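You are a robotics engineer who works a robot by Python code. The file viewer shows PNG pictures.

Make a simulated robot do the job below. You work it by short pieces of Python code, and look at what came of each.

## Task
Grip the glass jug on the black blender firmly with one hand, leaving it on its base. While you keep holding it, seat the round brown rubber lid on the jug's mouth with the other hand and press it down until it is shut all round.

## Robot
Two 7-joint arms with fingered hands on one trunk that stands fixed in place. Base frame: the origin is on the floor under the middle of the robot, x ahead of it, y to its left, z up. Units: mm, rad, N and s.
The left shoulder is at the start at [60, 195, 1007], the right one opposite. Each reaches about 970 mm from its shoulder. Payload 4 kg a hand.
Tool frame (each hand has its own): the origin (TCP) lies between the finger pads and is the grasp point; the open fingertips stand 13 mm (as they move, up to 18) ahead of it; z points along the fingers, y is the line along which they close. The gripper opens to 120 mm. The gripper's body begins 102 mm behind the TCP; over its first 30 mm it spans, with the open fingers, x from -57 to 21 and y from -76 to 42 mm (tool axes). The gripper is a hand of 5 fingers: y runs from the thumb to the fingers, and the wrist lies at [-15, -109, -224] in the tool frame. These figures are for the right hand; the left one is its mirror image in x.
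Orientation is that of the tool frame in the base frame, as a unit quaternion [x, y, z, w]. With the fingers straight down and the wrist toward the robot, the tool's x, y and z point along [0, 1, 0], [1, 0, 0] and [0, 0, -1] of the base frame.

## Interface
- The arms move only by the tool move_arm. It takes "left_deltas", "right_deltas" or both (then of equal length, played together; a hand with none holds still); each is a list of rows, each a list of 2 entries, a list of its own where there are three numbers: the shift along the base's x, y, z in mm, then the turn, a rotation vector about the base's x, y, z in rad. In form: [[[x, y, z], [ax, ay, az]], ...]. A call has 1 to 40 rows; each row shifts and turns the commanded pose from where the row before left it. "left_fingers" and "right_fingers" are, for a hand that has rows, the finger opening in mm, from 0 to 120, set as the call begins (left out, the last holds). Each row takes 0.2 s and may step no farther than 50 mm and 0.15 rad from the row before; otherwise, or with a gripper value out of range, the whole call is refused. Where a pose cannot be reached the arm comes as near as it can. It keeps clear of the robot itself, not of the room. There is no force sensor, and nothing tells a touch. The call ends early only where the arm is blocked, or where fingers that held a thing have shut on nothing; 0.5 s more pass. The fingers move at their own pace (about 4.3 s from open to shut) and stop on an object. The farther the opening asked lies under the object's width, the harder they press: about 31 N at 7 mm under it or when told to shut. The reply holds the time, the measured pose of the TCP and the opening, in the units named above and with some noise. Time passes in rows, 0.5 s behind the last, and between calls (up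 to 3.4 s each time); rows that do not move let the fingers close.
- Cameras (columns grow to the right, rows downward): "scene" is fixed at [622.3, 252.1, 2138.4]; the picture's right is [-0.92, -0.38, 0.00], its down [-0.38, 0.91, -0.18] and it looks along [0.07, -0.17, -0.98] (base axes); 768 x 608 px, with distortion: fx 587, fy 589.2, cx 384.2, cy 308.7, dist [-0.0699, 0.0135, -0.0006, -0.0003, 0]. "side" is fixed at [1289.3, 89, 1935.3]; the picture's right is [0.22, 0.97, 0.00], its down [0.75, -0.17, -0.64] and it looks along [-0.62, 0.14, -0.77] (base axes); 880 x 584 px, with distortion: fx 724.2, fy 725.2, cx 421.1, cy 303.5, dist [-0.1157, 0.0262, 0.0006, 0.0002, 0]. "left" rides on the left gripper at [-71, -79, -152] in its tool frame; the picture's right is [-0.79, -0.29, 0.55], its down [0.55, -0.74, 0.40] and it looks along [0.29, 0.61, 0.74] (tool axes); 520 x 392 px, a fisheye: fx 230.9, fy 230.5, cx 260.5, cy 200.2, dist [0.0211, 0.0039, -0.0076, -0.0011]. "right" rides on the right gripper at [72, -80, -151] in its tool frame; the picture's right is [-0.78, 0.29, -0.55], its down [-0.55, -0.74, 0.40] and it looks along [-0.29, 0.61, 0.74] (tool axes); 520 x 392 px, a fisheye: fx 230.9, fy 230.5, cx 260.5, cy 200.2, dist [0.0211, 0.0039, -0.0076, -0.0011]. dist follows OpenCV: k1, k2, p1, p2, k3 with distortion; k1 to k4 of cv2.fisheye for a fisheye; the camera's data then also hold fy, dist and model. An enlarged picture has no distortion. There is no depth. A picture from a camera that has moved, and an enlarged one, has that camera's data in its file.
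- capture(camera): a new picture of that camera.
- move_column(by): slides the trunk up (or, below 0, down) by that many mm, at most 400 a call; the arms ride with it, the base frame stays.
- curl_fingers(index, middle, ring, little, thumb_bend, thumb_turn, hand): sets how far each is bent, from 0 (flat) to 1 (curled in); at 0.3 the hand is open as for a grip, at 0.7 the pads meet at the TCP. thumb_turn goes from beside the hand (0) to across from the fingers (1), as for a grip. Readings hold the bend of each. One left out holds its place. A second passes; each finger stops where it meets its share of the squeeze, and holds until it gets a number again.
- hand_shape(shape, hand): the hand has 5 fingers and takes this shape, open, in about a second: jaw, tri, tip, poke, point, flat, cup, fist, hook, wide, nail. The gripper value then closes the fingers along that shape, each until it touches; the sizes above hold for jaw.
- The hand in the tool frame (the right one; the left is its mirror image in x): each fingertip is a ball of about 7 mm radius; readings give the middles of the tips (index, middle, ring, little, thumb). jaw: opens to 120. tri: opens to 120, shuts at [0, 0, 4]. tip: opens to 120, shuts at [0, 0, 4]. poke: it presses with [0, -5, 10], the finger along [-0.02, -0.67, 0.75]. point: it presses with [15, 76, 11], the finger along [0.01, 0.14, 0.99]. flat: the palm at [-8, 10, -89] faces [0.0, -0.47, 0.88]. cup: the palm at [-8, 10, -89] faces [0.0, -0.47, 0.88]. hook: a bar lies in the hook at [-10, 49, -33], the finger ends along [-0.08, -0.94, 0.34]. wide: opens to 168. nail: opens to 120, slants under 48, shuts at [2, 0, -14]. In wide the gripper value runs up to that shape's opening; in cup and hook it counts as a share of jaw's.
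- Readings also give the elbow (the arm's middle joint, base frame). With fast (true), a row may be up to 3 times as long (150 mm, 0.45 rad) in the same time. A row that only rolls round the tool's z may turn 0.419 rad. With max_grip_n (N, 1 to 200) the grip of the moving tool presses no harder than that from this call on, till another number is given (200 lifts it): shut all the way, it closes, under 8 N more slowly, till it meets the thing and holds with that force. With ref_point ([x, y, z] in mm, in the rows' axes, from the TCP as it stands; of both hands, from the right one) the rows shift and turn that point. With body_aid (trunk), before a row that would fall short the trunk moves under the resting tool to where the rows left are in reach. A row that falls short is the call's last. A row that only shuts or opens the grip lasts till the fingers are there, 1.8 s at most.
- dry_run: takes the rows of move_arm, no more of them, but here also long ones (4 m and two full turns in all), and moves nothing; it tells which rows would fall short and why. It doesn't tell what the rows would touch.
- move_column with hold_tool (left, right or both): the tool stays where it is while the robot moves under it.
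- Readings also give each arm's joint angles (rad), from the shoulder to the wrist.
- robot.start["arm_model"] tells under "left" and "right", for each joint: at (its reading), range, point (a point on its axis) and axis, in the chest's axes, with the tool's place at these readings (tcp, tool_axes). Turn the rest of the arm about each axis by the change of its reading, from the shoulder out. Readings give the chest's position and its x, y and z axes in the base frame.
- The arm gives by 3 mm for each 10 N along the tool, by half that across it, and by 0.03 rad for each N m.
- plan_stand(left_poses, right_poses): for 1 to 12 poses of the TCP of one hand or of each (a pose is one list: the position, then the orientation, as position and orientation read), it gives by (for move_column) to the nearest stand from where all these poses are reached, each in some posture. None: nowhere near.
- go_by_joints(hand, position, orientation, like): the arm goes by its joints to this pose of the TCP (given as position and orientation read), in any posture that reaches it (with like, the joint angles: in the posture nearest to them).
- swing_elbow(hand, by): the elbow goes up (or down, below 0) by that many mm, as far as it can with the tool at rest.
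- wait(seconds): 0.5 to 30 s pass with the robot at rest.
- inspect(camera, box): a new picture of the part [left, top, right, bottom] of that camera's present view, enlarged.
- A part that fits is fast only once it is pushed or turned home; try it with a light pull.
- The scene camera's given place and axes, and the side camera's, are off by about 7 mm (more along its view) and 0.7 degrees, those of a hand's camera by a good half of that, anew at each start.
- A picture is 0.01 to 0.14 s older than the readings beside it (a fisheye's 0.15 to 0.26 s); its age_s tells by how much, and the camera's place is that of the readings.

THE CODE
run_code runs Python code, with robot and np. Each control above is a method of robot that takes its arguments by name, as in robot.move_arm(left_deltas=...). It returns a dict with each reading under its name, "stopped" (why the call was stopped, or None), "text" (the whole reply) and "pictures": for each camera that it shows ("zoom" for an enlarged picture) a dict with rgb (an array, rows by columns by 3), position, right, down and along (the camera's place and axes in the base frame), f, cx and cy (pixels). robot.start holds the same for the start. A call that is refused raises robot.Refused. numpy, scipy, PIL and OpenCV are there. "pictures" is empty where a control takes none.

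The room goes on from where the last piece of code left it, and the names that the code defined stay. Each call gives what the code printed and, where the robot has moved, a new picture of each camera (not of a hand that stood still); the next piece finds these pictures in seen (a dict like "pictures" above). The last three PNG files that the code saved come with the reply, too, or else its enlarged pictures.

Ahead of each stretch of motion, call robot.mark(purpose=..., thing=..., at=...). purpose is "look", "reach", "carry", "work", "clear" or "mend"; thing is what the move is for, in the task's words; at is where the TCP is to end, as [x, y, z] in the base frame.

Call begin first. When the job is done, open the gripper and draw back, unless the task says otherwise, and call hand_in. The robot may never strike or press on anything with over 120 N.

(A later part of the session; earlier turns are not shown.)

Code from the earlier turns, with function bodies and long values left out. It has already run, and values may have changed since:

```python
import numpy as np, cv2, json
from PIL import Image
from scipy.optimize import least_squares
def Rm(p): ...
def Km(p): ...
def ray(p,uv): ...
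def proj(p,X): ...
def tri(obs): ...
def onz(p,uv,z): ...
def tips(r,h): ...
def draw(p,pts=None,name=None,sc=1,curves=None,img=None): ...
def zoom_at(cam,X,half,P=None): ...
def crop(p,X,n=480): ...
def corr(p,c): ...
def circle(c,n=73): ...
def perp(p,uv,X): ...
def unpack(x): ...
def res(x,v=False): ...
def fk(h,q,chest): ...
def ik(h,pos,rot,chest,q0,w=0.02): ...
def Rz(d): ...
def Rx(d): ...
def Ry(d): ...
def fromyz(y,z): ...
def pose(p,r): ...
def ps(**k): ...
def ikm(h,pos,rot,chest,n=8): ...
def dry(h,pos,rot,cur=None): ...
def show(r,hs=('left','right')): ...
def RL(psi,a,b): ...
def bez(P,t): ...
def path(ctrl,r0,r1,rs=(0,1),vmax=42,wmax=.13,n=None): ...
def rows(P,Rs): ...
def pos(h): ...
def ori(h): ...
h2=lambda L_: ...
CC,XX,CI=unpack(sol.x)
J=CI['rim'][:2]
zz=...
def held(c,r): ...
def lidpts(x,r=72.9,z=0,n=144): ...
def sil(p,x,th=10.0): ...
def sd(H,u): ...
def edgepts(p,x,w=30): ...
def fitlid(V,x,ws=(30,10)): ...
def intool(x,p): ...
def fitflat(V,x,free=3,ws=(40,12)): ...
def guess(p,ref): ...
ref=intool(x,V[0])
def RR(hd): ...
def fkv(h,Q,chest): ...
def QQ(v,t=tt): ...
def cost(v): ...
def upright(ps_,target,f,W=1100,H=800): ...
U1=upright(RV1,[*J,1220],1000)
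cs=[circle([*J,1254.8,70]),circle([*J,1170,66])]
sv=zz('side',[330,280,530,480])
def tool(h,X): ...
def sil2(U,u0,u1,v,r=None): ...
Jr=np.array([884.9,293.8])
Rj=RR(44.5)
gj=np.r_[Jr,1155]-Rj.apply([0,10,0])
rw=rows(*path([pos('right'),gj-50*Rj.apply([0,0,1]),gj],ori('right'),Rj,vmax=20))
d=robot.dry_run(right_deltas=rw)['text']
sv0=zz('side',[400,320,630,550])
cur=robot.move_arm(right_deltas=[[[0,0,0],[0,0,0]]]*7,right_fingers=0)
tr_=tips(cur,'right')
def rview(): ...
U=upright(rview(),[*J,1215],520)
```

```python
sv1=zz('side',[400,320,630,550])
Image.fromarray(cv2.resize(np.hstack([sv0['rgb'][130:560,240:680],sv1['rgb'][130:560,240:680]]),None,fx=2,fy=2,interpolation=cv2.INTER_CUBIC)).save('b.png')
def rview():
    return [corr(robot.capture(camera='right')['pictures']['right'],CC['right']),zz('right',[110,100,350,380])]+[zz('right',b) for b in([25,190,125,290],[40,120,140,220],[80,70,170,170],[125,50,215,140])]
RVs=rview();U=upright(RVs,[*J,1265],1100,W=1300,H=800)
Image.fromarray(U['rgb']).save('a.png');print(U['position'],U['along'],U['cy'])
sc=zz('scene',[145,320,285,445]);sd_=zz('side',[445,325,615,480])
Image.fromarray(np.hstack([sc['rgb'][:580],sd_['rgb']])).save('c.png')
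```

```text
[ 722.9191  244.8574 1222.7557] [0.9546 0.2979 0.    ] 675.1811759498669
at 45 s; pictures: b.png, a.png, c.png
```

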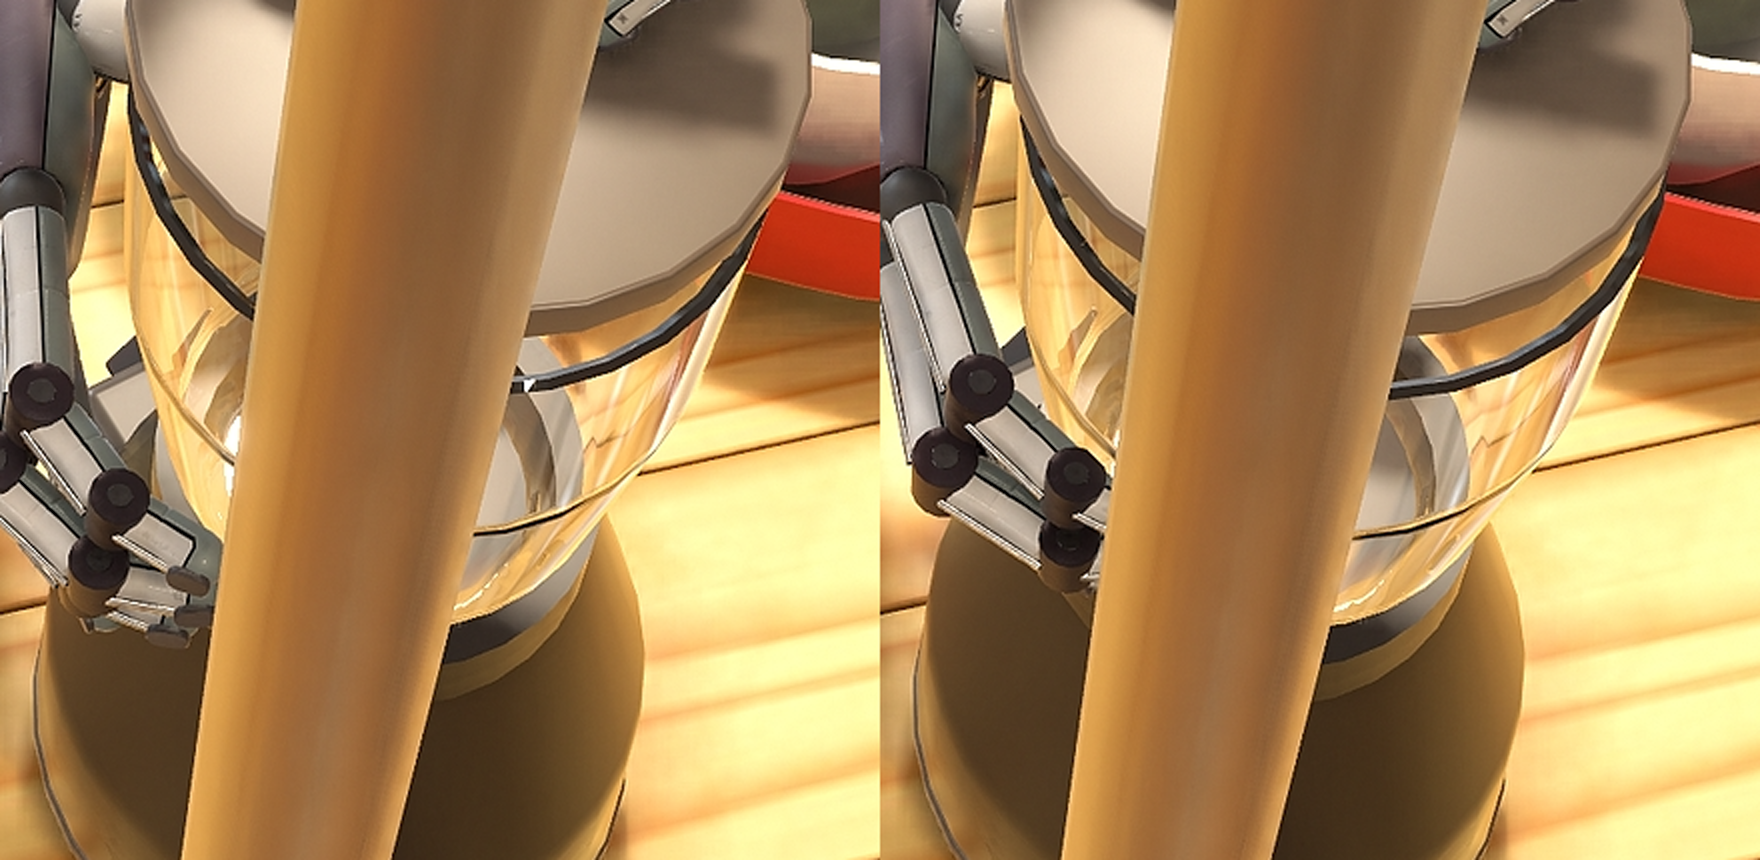

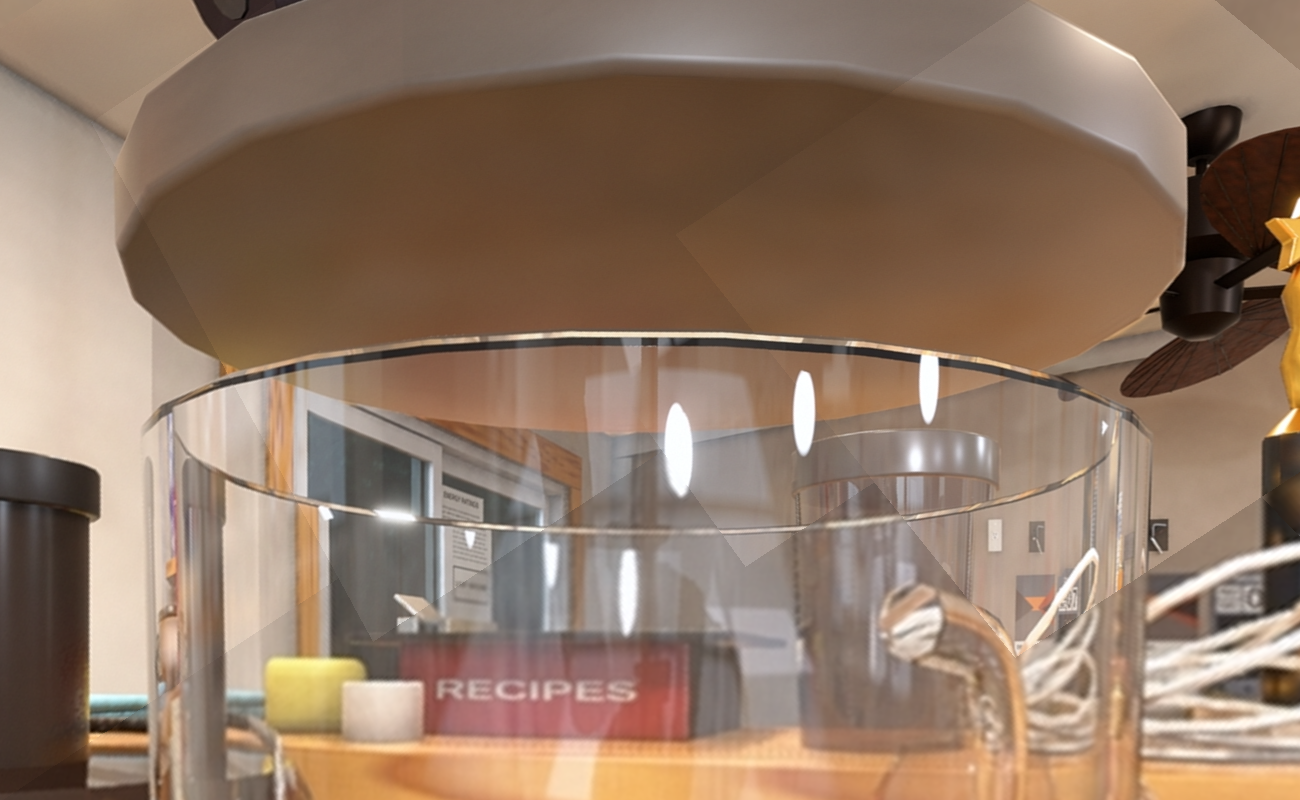

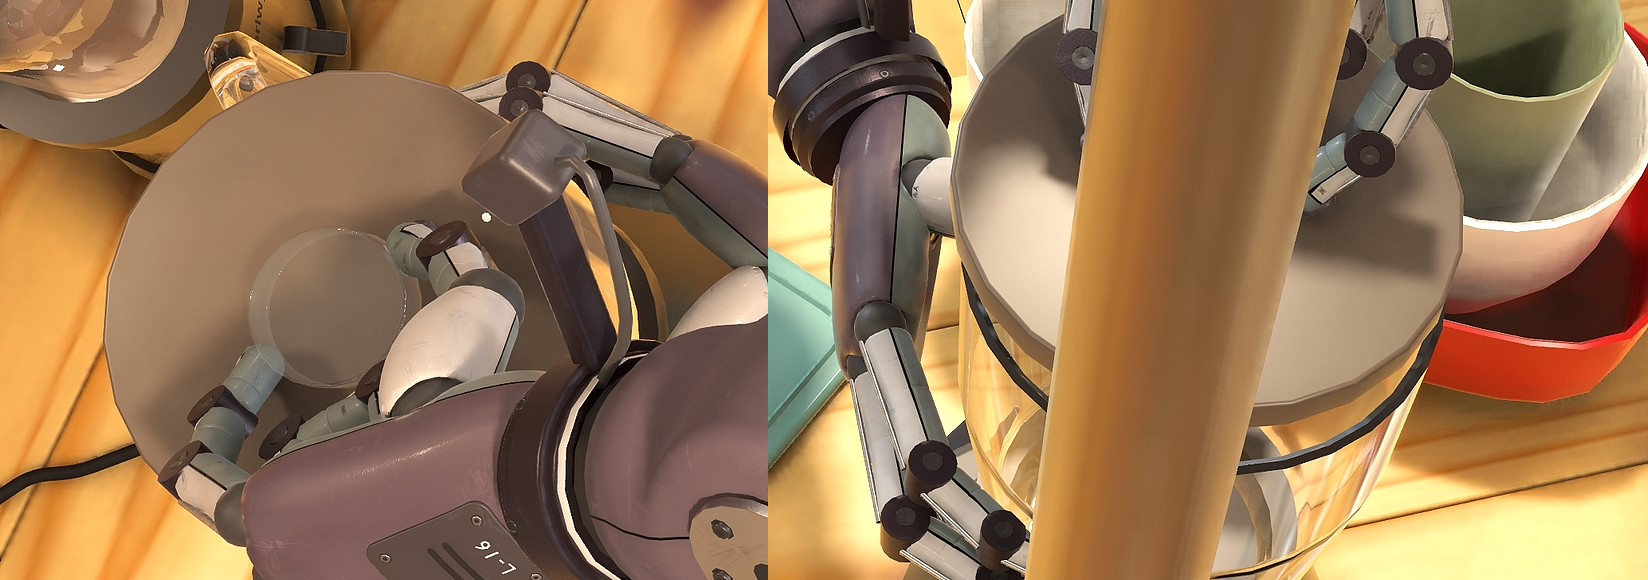

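```python
def cdist(p,uv,x,r,z):
    u=proj(p,lidpts(x,r,z,720));uv=np.array(uv,float)
    i=np.linalg.norm(uv[:,None]-u[None,:-1],axis=2).argmin(1);t=u[i+1]-u[i];t/=np.linalg.norm(t,axis=1)[:,None];d=uv-u[i]
    return (d[:,0]*t[:,1]-d[:,1]*t[:,0])*np.linalg.norm(x[:3]-p['position'])/p['f']
def cfit(obs,x0,r0,free_tilt=True):
    def f(v):
        x=np.r_[v[:3],v[3:5]*.01];return np.r_[np.concatenate([cdist(p,uv,x,v[5]+dr,z) for p,uv,dr,z in obs]),(v[5]-r0)*1.0,v[3:5]*(0 if free_tilt else 100)]
    s=least_squares(f,np.r_[x0[:3],0,0,r0],jac='3-point');return s.x[:3].round(1),np.degrees(s.x[3:5]*.01).round(2),s.x[5].round(1),np.abs(s.fun).mean().round(2)
sx=lambda L_:[(a-768,b) for a,b in L_]
rimU=[(165,410),(227,380),(325,356),(440,342),(570,334),(740,334),(850,342),(960,357),(1060,383),(1125,412),(215,468),(280,493),(400,517),(520,527),(640,532),(780,528),(900,519),(1010,502),(1090,472)]
rimD=sx([(968,290),(982,325),(1002,359),(1028,388),(1260,468),(1305,460),(1349,437),(1387,409),(1417,370),(1437,330)])
lidU=[(130,225),(150,197),(230,145),(400,97),(615,69),(830,74),(1020,110),(1135,160),(1180,215),(1185,262),(1160,305),(1120,335),(118,248),(132,295),(175,333),(350,404),(500,427),(620,433),(760,428),(900,407)]
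lidS=[(105,341),(108,275),(130,213),(166,157),(216,113),(273,83),(335,70),(398,73),(456,92),(120,403)]
lidD=sx([(1012,57),(978,106),(959,160),(955,217),(968,273),(998,324),(1037,362),(1283,405),(1343,385),(1397,351),(1436,303),(1458,249),(1459,191),(1446,136)])
x0=np.r_[J,1255]
print('rim U',cfit([(U,rimU,0,0)],x0,70.3));print('rim D',cfit([(sd_,rimD,0,0)],x0,70,False));print('rim both',cfit([(U,rimU,0,0),(sd_,rimD,0,0)],x0,70))
W_=onz(sd_,rimD,1255.5);print('rim D fixed z',least_squares(lambda c:np.linalg.norm(W_[:,:2]-c,axis=1)-70.1,J).x,J)
x0=np.r_[J,1288]
print('lid U',cfit([(U,lidU,0,-10)],x0,73.5));print('lid SD',cfit([(sc,lidS,0,0),(sd_,lidD,0,0)],x0,73.2));print('lid all',cfit([(U,lidU,0.3,-10),(sc,lidS,0,0),(sd_,lidD,0,0)],x0,73.2))
print(sil2(U,142,1152,436),sil2(U,115,1187,200))
vl=zz('left',[180,180,370,370]);draw(vl,None,'a.png',2,[lidpts(guess(vl,ref)),lidpts(guess(vl,ref),23.5,16)]);x=guess(vl,ref);print(x[:3],np.degrees(x[3:]))
```

```text
rim U (array([ 888.5,  296.8, 1254.9]), array([0.37, 0.17]), np.float64(70.3), np.float64(0.23))
rim D (array([ 889.5,  295.6, 1261.5]), array([-0.,  0.]), np.float64(70.0), np.float64(0.28))
rim both (array([ 887. ,  297. , 1254.7]), array([0.25, 0.04]), np.float64(69.7), np.float64(0.35))
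rim D fixed z [886.6639 297.2403] [884.1158 295.17  ]
lid U (array([ 883.5,  294.5, 1285.6]), array([-0.57, -0.61]), np.float64(73.5), np.float64(0.2))
lid SD (array([ 883.5,  294.7, 1286.8]), array([ 4.64, -0.33]), np.float64(72.6), np.float64(0.62))
lid all (array([ 883.4,  294.8, 1285.7]), array([-0.18, -0.63]), np.float64(73.0), np.float64(0.77))
{'r': np.float64(70.5), 'left_off': np.float64(0.4), 'z': np.float64(1253.1)} {'r': np.float64(74.0), 'left_off': np.float64(-0.1), 'z': np.float64(1281.7)}
[ 882.0932  295.8029 1286.9946] [ 0.2896 -0.1852]
at 45 s; pictures: a.png
```

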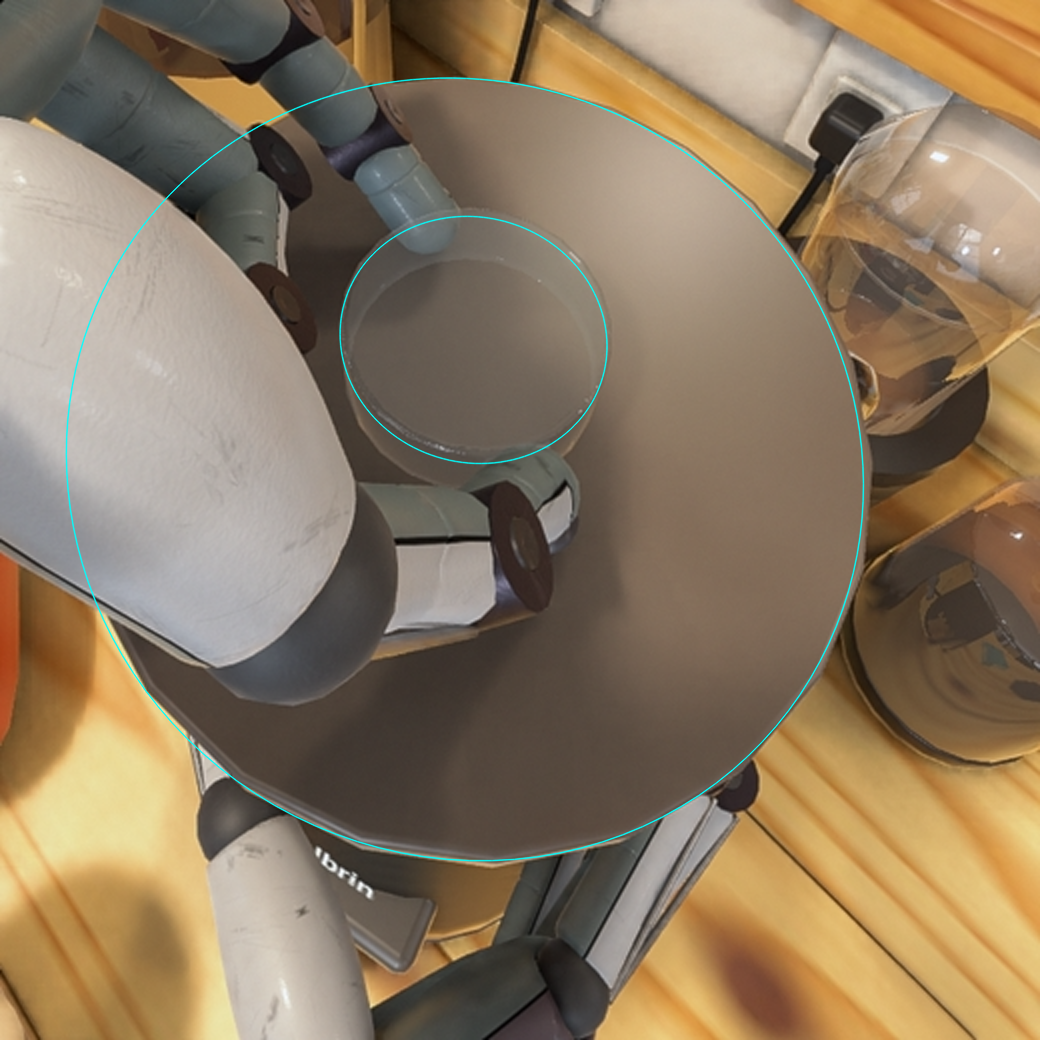

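```python
robot.mark(purpose='carry',thing='round brown rubber lid',at=(pos('left')+[1.2,0.3,-20]).tolist())
fr=np.array([.2,.35,.3,.15])
cur=robot.move_arm(left_deltas=[[(f*np.array([1.2,0.3,-16])).tolist(),[0,0,0]] for f in fr],right_deltas=[[(f*np.array([-1.9,-1.6,0])).tolist(),[0,0,0]] for f in fr]);show(cur)
def look(tag=''):
    global U,sc,sd_,sv1
    U=upright(rview(),[*J,1265],1100,W=1300,H=800);Image.fromarray(U['rgb']).save('a.png')
    sc=zz('scene',[145,320,285,445]);sd_=zz('side',[445,325,615,480])
    Image.fromarray(np.hstack([sc['rgb'][:580],sd_['rgb']])).save('c.png')
look()
sv1=zz('side',[400,320,630,550])
Image.fromarray(cv2.resize(np.hstack([sv0['rgb'][130:560,240:680],sv1['rgb'][130:560,240:680]]),None,fx=2,fy=2,interpolation=cv2.INTER_CUBIC)).save('b.png')
```

```text
stopped: None clock 46.9 trunk [-590.0, 0.0] [4.5, 1.4, 1168.6]
left {'position': [880.3, 296.4, 1286.0], 'orientation': [0.241, 0.917, -0.074, 0.307], 'grip_width': 41.1, 'shape': 'tip', 'bend': [0.57, 1.0, 1.0, 1.0, 0.55, 1.0], 'fingertips': [[0.1, 26.8, 4.7], [8.7, -5.4, -70.3], [23.9, -6.5, -79.1], [39.2, -5.4, -83.9], [-2.0, -28.9, 2.5]], 'joint angles': [0.192, 0.838, 0.689, 0.876, -1.457, 1.011, 1.742], 'elbow': [339.1, 296.3, 1359.1]}
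right {'position': [878.0, 299.7, 1155.7], 'orientation': [0.652, 0.271, 0.655, -0.269], 'grip_width': 119.0, 'shape': 'wide', 'bend': [0.26, 0.27, 0.29, 0.3, 0.36, 0.97], 'fingertips': [[6.0, 76.7, -0.5], [-11.3, 73.3, 1.4], [-27.9, 71.1, -1.3], [-42.4, 69.2, -18.0], [0.3, -62.2, 2.8]], 'joint angles': [-0.354, 1.74, 1.662, 0.463, -0.229, -0.686, -0.22], 'elbow': [371.8, -28.7, 1171.0]}
at 47 s; pictures: scene, left, side, a.png, c.png, b.png
```

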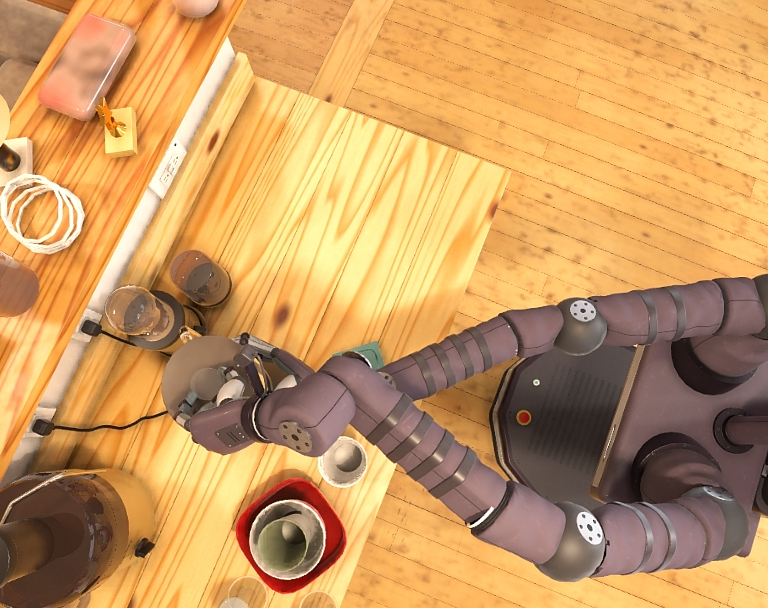

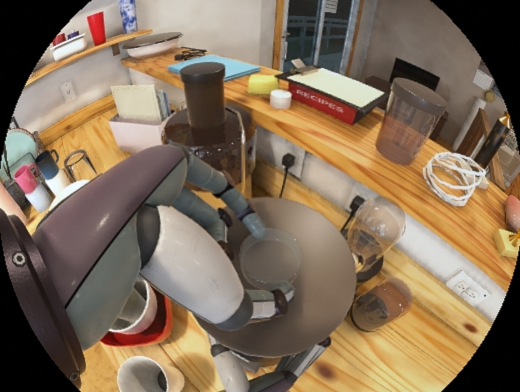

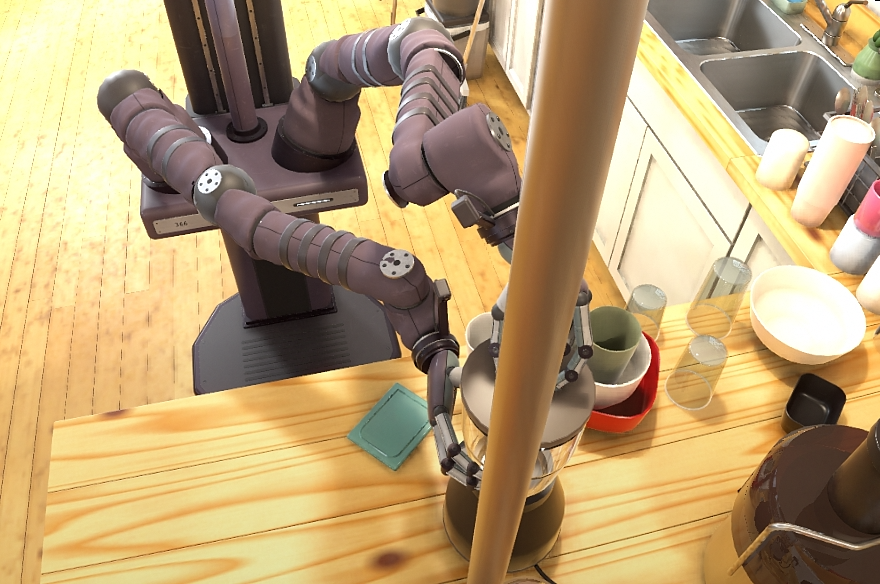

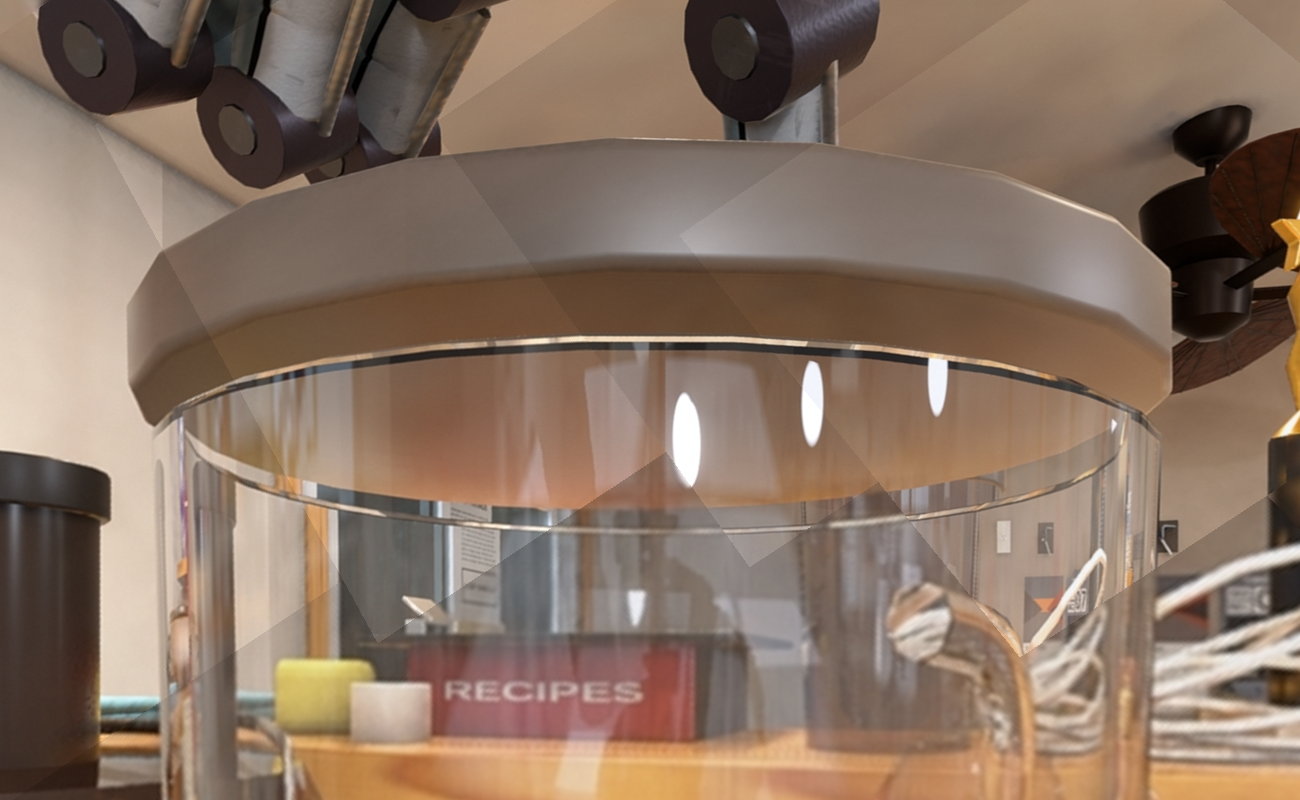

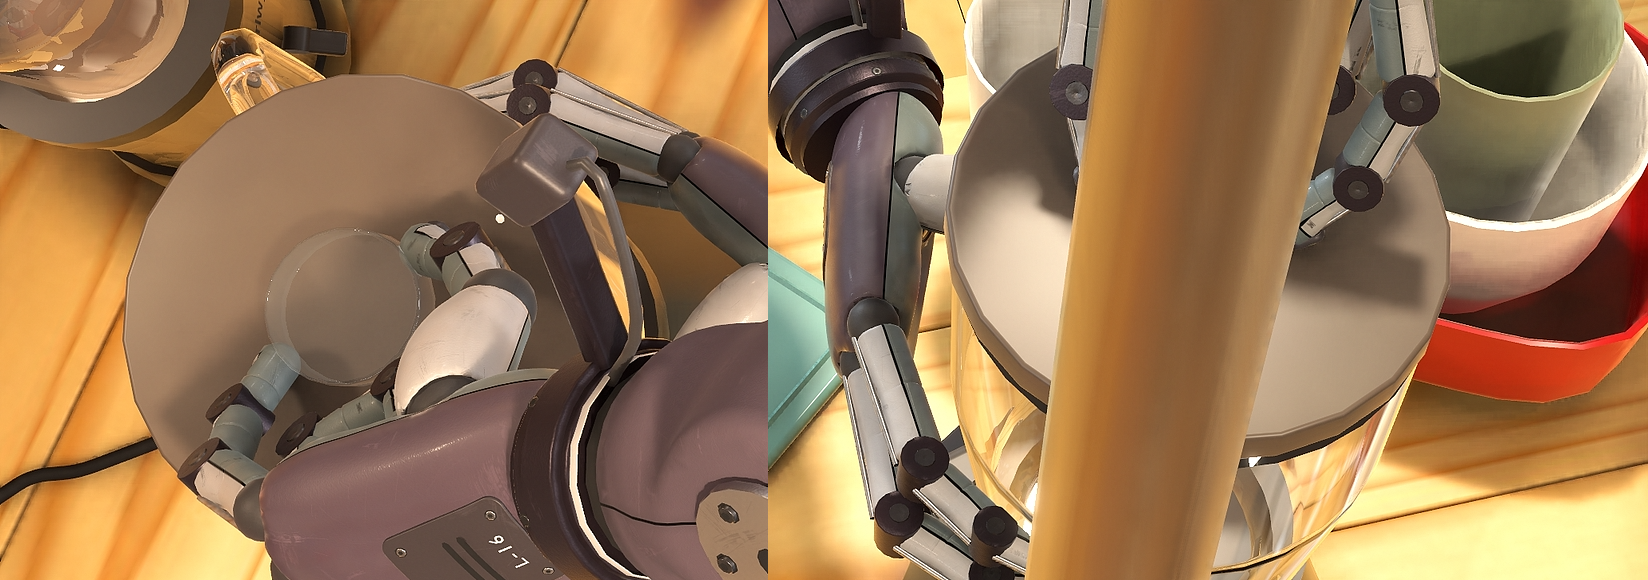

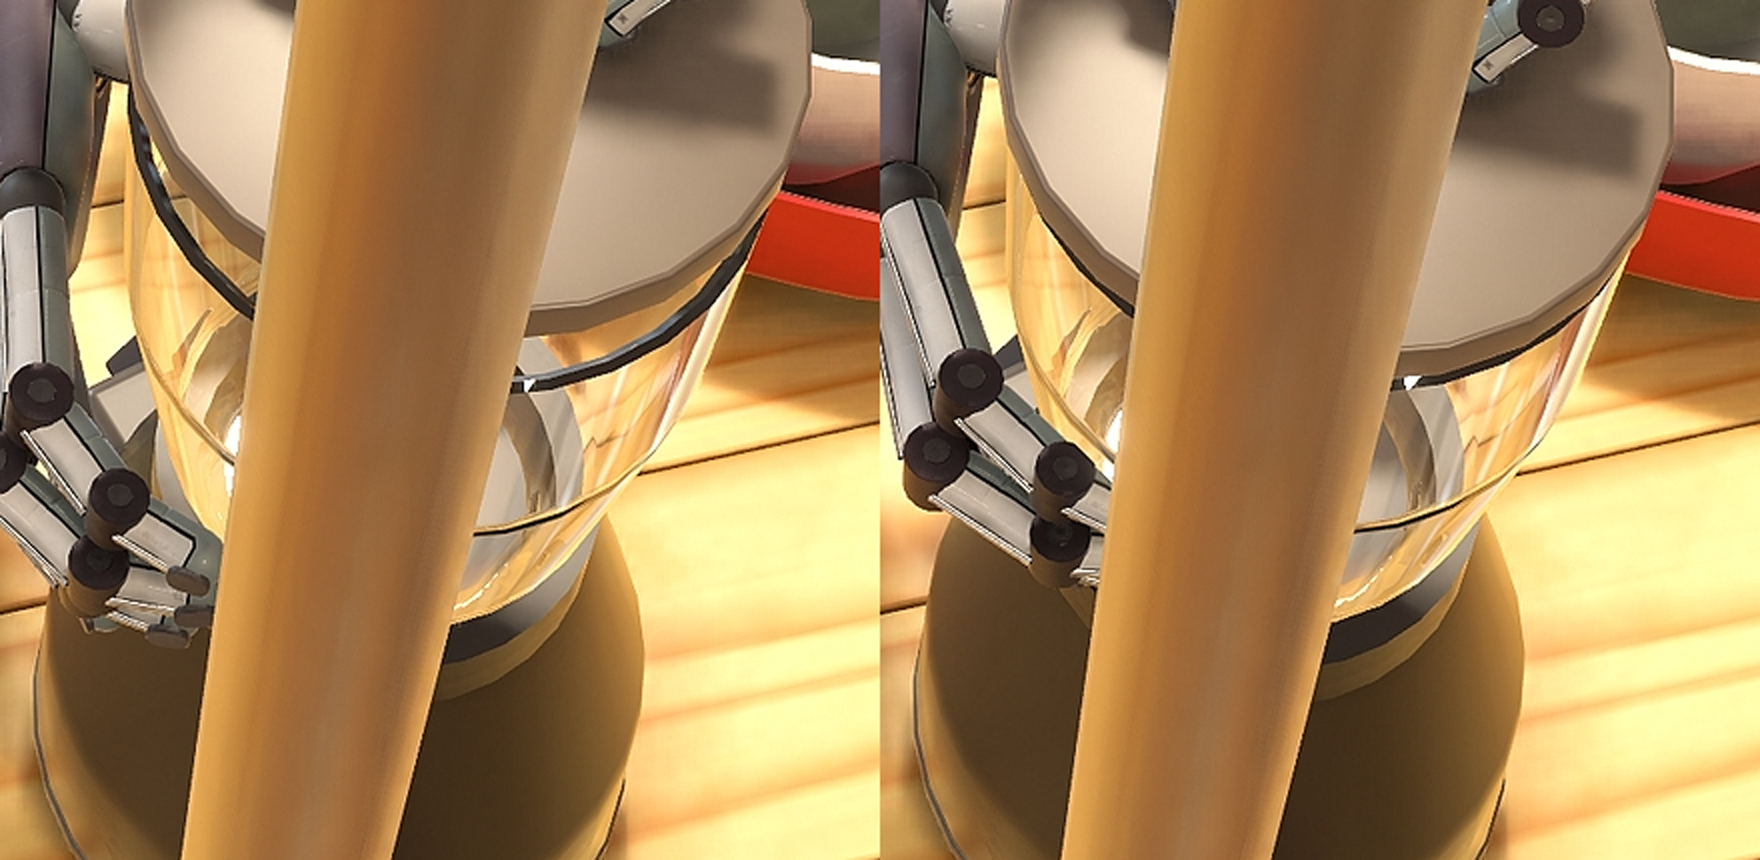

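```python
zc=1285.3
robot.mark(purpose='work',thing='round brown rubber lid',at=(pos('left')+[0.2,-0.7,-12]).tolist())
cur=robot.move_arm(left_deltas=[[[0.2,-0.7,-2.5],[0,0,0]],[[0,0,-2.5],[0,0,0]],[[0,0,-2.5],[0,0,0]],[[0,0,-2.5],[0,0,0]],[[0,0,-2],[0,0,0]]]);zc-=12;show(cur);print(zc,tips(cur,'left')[[0,4]])
look()
vl=zz('left',[180,180,370,370]);draw(vl,None,'b.png',1.5,[lidpts(guess(vl,ref)),lidpts(guess(vl,ref),23.5,16)]);
```

```text
stopped: None clock 48.4 trunk [-590.0, 0.0] [3.2, 2.5, 1167.6]
left {'position': [879.0, 296.4, 1278.9], 'orientation': [0.241, 0.917, -0.072, 0.311], 'grip_width': 41.8, 'shape': 'tip', 'bend': [0.57, 1.0, 1.0, 1.0, 0.55, 0.99], 'fingertips': [[-0.4, 26.4, 4.3], [8.7, -5.4, -70.3], [23.9, -6.5, -79.1], [39.2, -5.4, -83.9], [-3.2, -29.3, 3.5]], 'joint angles': [0.208, 0.822, 0.677, 0.925, -1.468, 0.983, 1.78], 'elbow': [336.6, 300.9, 1362.0]}
right {'position': [877.0, 299.5, 1154.6], 'orientation': [0.652, 0.269, 0.655, -0.27], 'grip_width': 118.9, 'shape': 'wide', 'bend': [0.26, 0.27, 0.29, 0.3, 0.36, 0.97], 'fingertips': [[6.0, 76.7, -0.5], [-11.5, 72.7, 1.6], [-27.0, 70.0, -1.1], [-42.4, 69.2, -18.0], [-0.1, -62.7, 2.8]], 'joint angles': [-0.356, 1.74, 1.663, 0.456, -0.23, -0.684, -0.218], 'elbow': [372.6, -31.9, 1169.0]}
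1273.3 [[ 894.4173  318.0925 1276.1884]
 [ 868.8332  268.5482 1277.5246]]
at 48 s; pictures: scene, left, side, a.png, c.png, b.png
```

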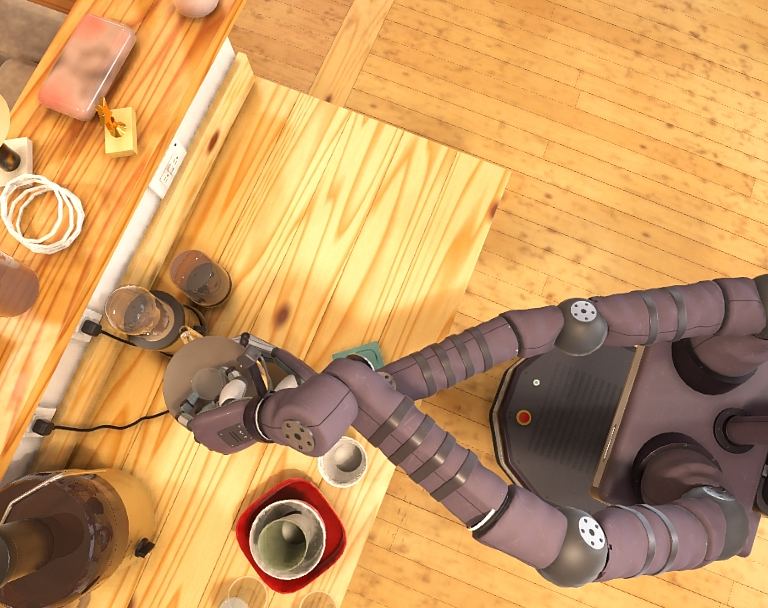

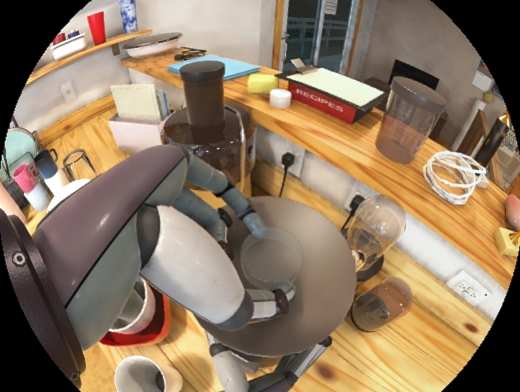

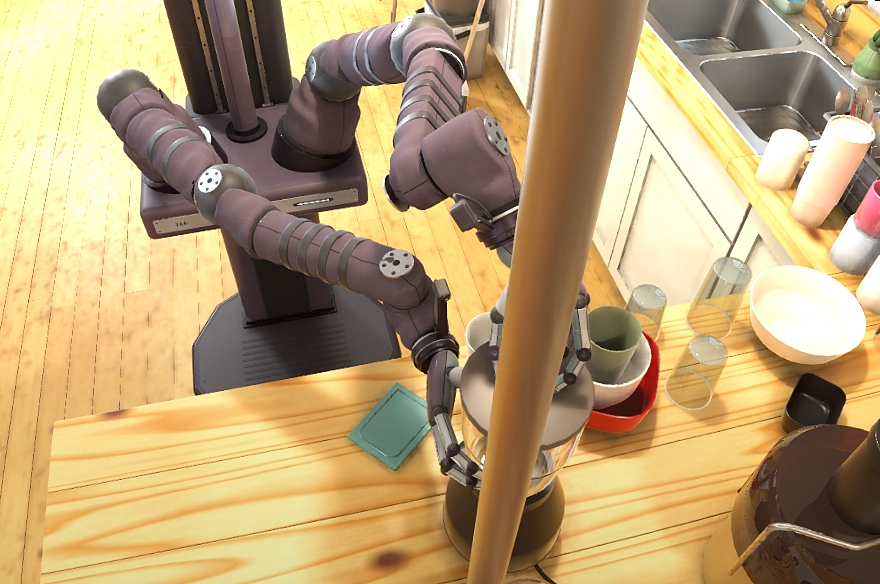

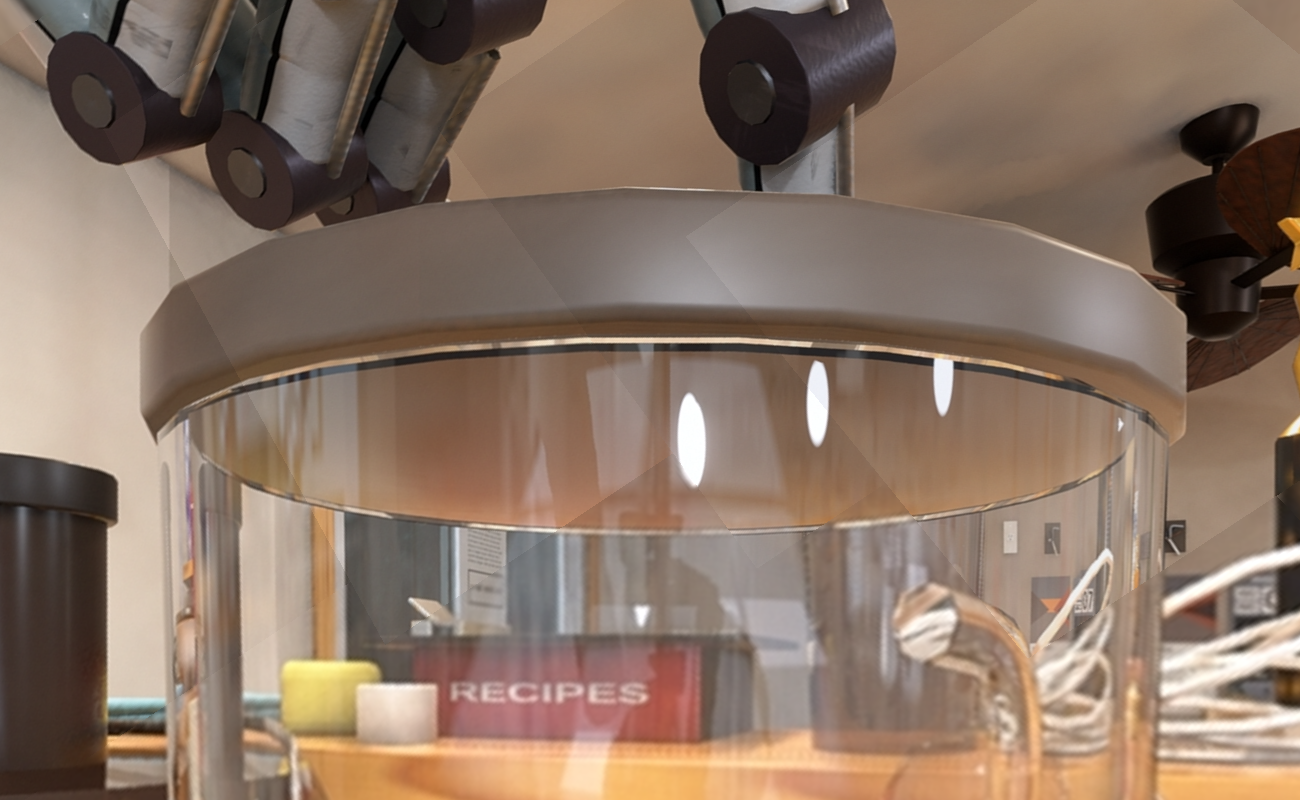

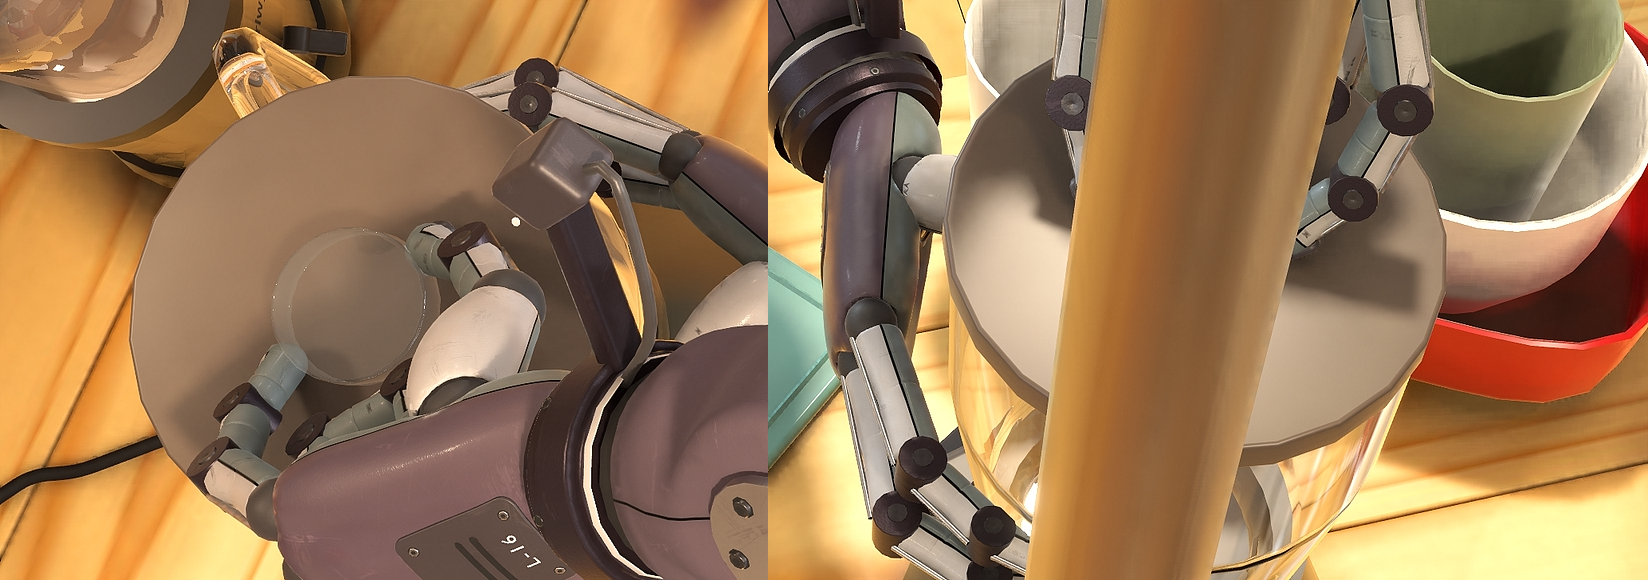

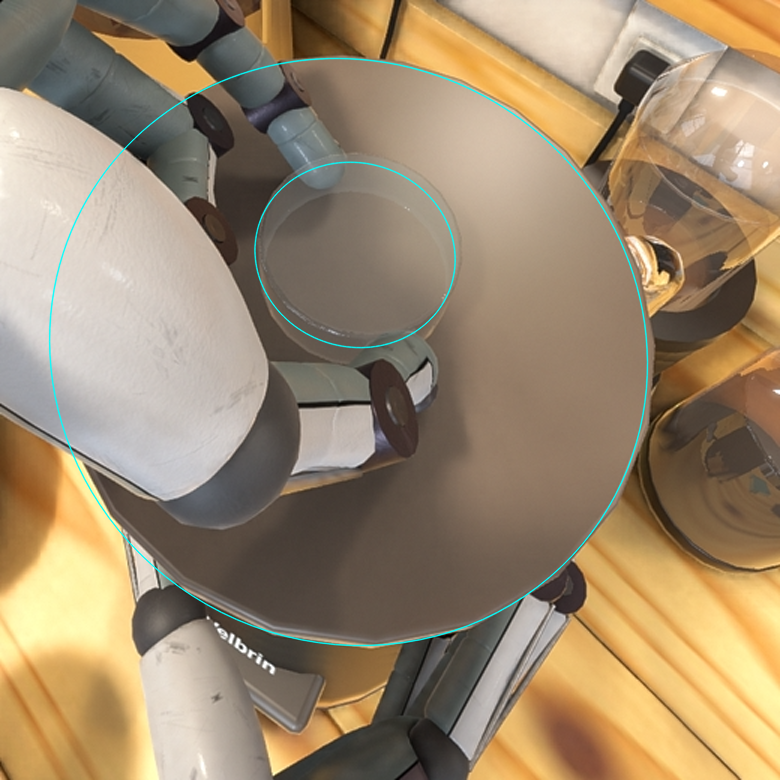

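```python
def raw():return robot.inspect(camera='right',box=[50,70,220,280])['pictures']['zoom']
def rv2():
    return [zz('right',b) for b in([45,180,145,290],[55,120,155,220],[100,70,210,170])]
def fixedview(ps_):
    qs=[]
    for p in ps_:
        q=dict(p)
        for k in('position','right','down','along'):q[k]=REFP[k]
        qs.append(q)
    return upright(qs,[*J,1272],1100,W=1200,H=400)
a0=rv2();REFP=a0[0];F={'20N':fixedview(a0)}
lat=np.array([.875,-.485,0])
st=np.array([0,0,-8.5])+3.6*lat
robot.mark(purpose='work',thing='round brown rubber lid',at=(pos('left')+[0,0,-2]).tolist())
cur=robot.move_arm(left_deltas=[[(st/4).tolist(),[0,0,0]]]*4);zc-=8.5;show(cur);print(zc,tips(cur,'left')[[0,4]])
F['50N']=fixedview(rv2())
Image.fromarray(np.vstack([F['20N']['rgb'],F['50N']['rgb']])).save('a.png')
vl=zz('left',[180,180,370,370]);draw(vl,None,'b.png',1.5,[lidpts(guess(vl,ref)),lidpts(guess(vl,ref),23.5,16)]);
```

```text
stopped: None clock 49.6 trunk [-590.0, 0.0] [3.0, 2.2, 1166.7]
left {'position': [881.1, 294.6, 1277.1], 'orientation': [0.243, 0.915, -0.072, 0.314], 'grip_width': 42.9, 'shape': 'tip', 'bend': [0.57, 1.0, 1.0, 1.0, 0.54, 0.99], 'fingertips': [[-0.9, 26.5, 3.7], [8.7, -5.4, -70.3], [23.9, -6.5, -79.1], [39.2, -5.4, -83.9], [-3.4, -29.6, 3.3]], 'joint angles': [0.209, 0.827, 0.672, 0.929, -1.473, 0.97, 1.789], 'elbow': [339.6, 302.2, 1360.0]}
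right {'position': [878.5, 297.7, 1156.1], 'orientation': [0.652, 0.27, 0.655, -0.27], 'grip_width': 118.7, 'shape': 'wide', 'bend': [0.26, 0.27, 0.29, 0.3, 0.36, 0.97], 'fingertips': [[6.0, 76.7, -0.5], [-11.5, 72.7, 1.6], [-27.9, 70.1, -0.7], [-42.4, 69.2, -18.0], [-0.1, -62.7, 2.8]], 'joint angles': [-0.356, 1.74, 1.665, 0.449, -0.23, -0.677, -0.22], 'elbow': [372.6, -31.9, 1169.0]}
1264.8 [[ 896.6946  316.2842 1275.2689]
 [ 870.7083  266.5059 1275.9405]]
at 50 s; pictures: scene, side, a.png, b.png
```

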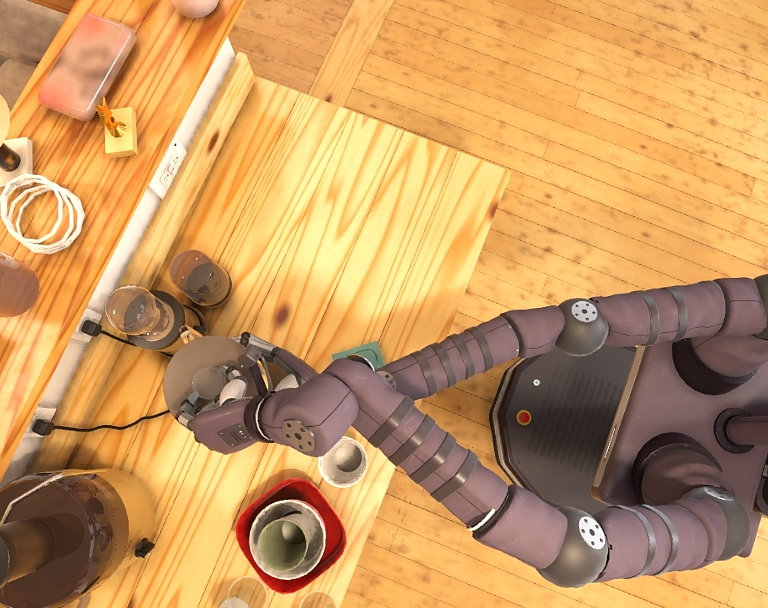

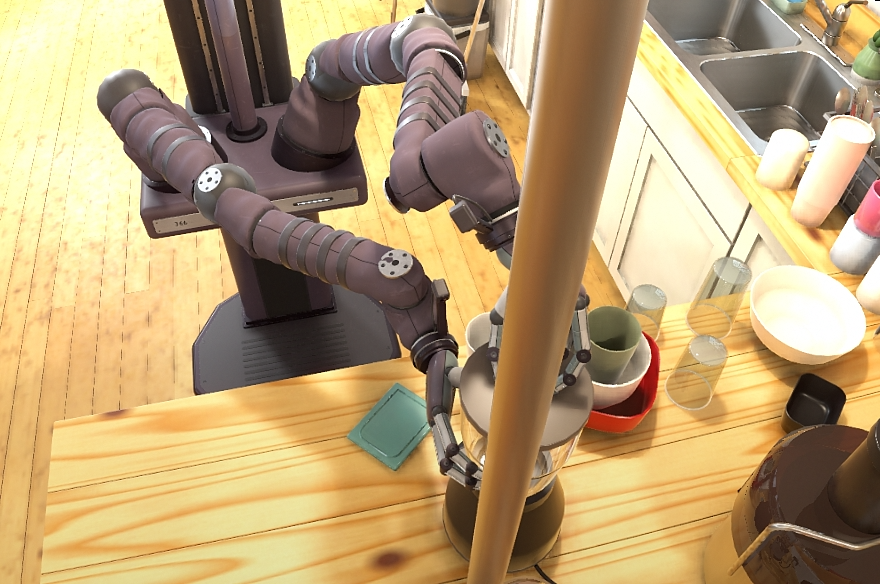

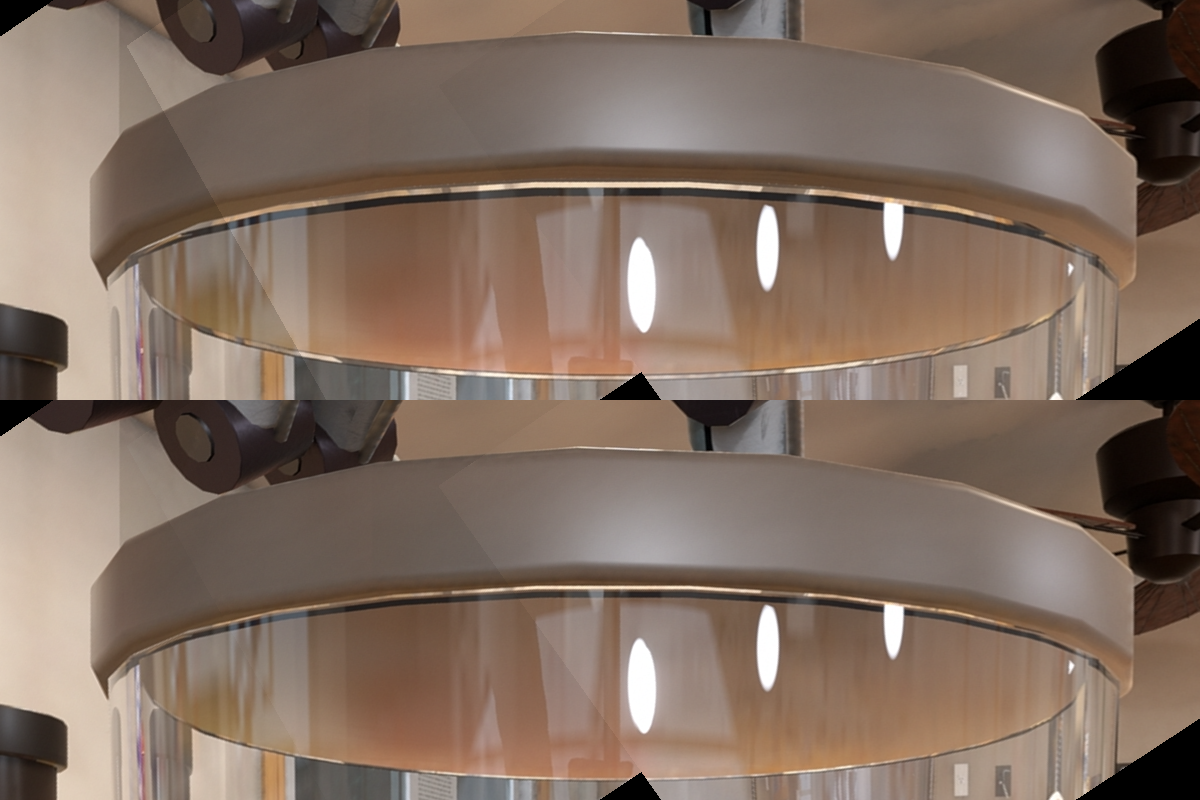

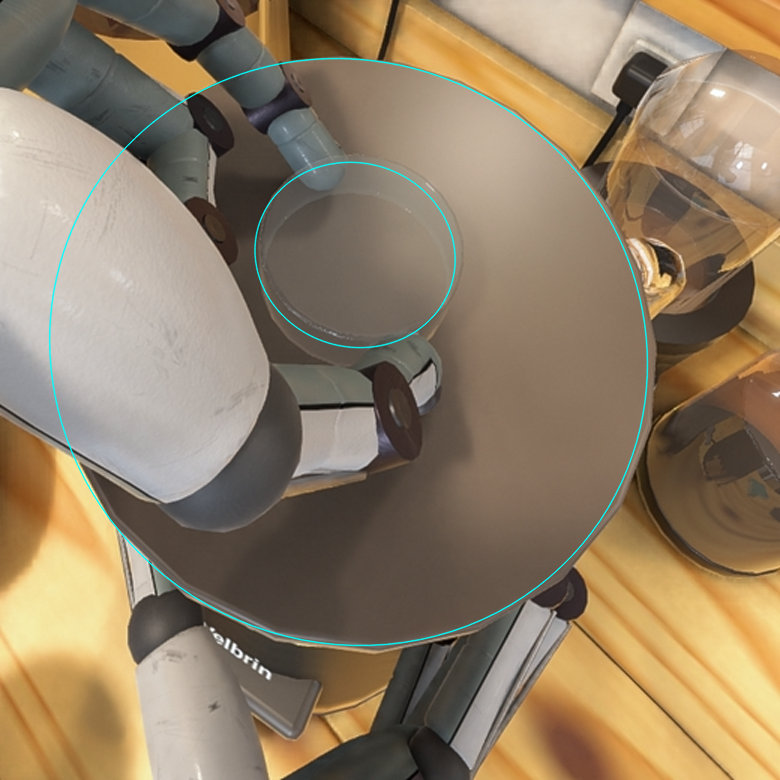

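```python
st=np.array([0,0,1280.5-zc])-3.9*lat
robot.mark(purpose='work',thing='round brown rubber lid',at=[880,296,1280.5])
cur=robot.move_arm(left_deltas=[[(st*f).tolist(),[0,0,0]] for f in(.3,.3,.2,.12,.08)]);zc=1280.5;show(cur);print(zc,tips(cur,'left')[[0,4]])
F['pull']=fixedview(rv2())
Image.fromarray(np.vstack([F['20N']['rgb'],F['50N']['rgb'],F['pull']['rgb']])).save('a.png')
vl=zz('left',[180,180,370,370]);draw(vl,None,'b.png',1.5,[lidpts(guess(vl,ref)),lidpts(guess(vl,ref),23.5,16)]);
```

```text
stopped: None clock 50.8 trunk [-590.0, 0.0] [3.8, 1.5, 1166.0]
left {'position': [880.9, 295.2, 1278.4], 'orientation': [0.241, 0.918, -0.075, 0.307], 'grip_width': 42.1, 'shape': 'tip', 'bend': [0.57, 1.0, 1.0, 1.0, 0.55, 1.0], 'fingertips': [[0.5, 26.5, 4.2], [8.7, -5.4, -70.3], [23.9, -6.5, -79.1], [39.2, -5.4, -83.9], [-0.9, -29.1, 2.8]], 'joint angles': [0.197, 0.831, 0.672, 0.901, -1.454, 0.993, 1.763], 'elbow': [341.1, 298.4, 1361.3]}
right {'position': [878.8, 297.8, 1156.1], 'orientation': [0.653, 0.268, 0.655, -0.268], 'grip_width': 118.5, 'shape': 'wide', 'bend': [0.26, 0.28, 0.29, 0.3, 0.36, 0.97], 'fingertips': [[6.1, 74.7, 0.2], [-11.5, 72.7, 1.6], [-28.2, 70.2, -0.3], [-42.4, 69.2, -18.0], [0.1, -64.3, 2.5]], 'joint angles': [-0.353, 1.74, 1.66, 0.466, -0.227, -0.693, -0.222], 'elbow': [373.2, -26.5, 1166.8]}
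1280.5 [[ 895.7034  317.3249 1275.0108]
 [ 868.7955  268.6493 1276.3996]]
at 51 s; pictures: scene, side, a.png, b.png
```

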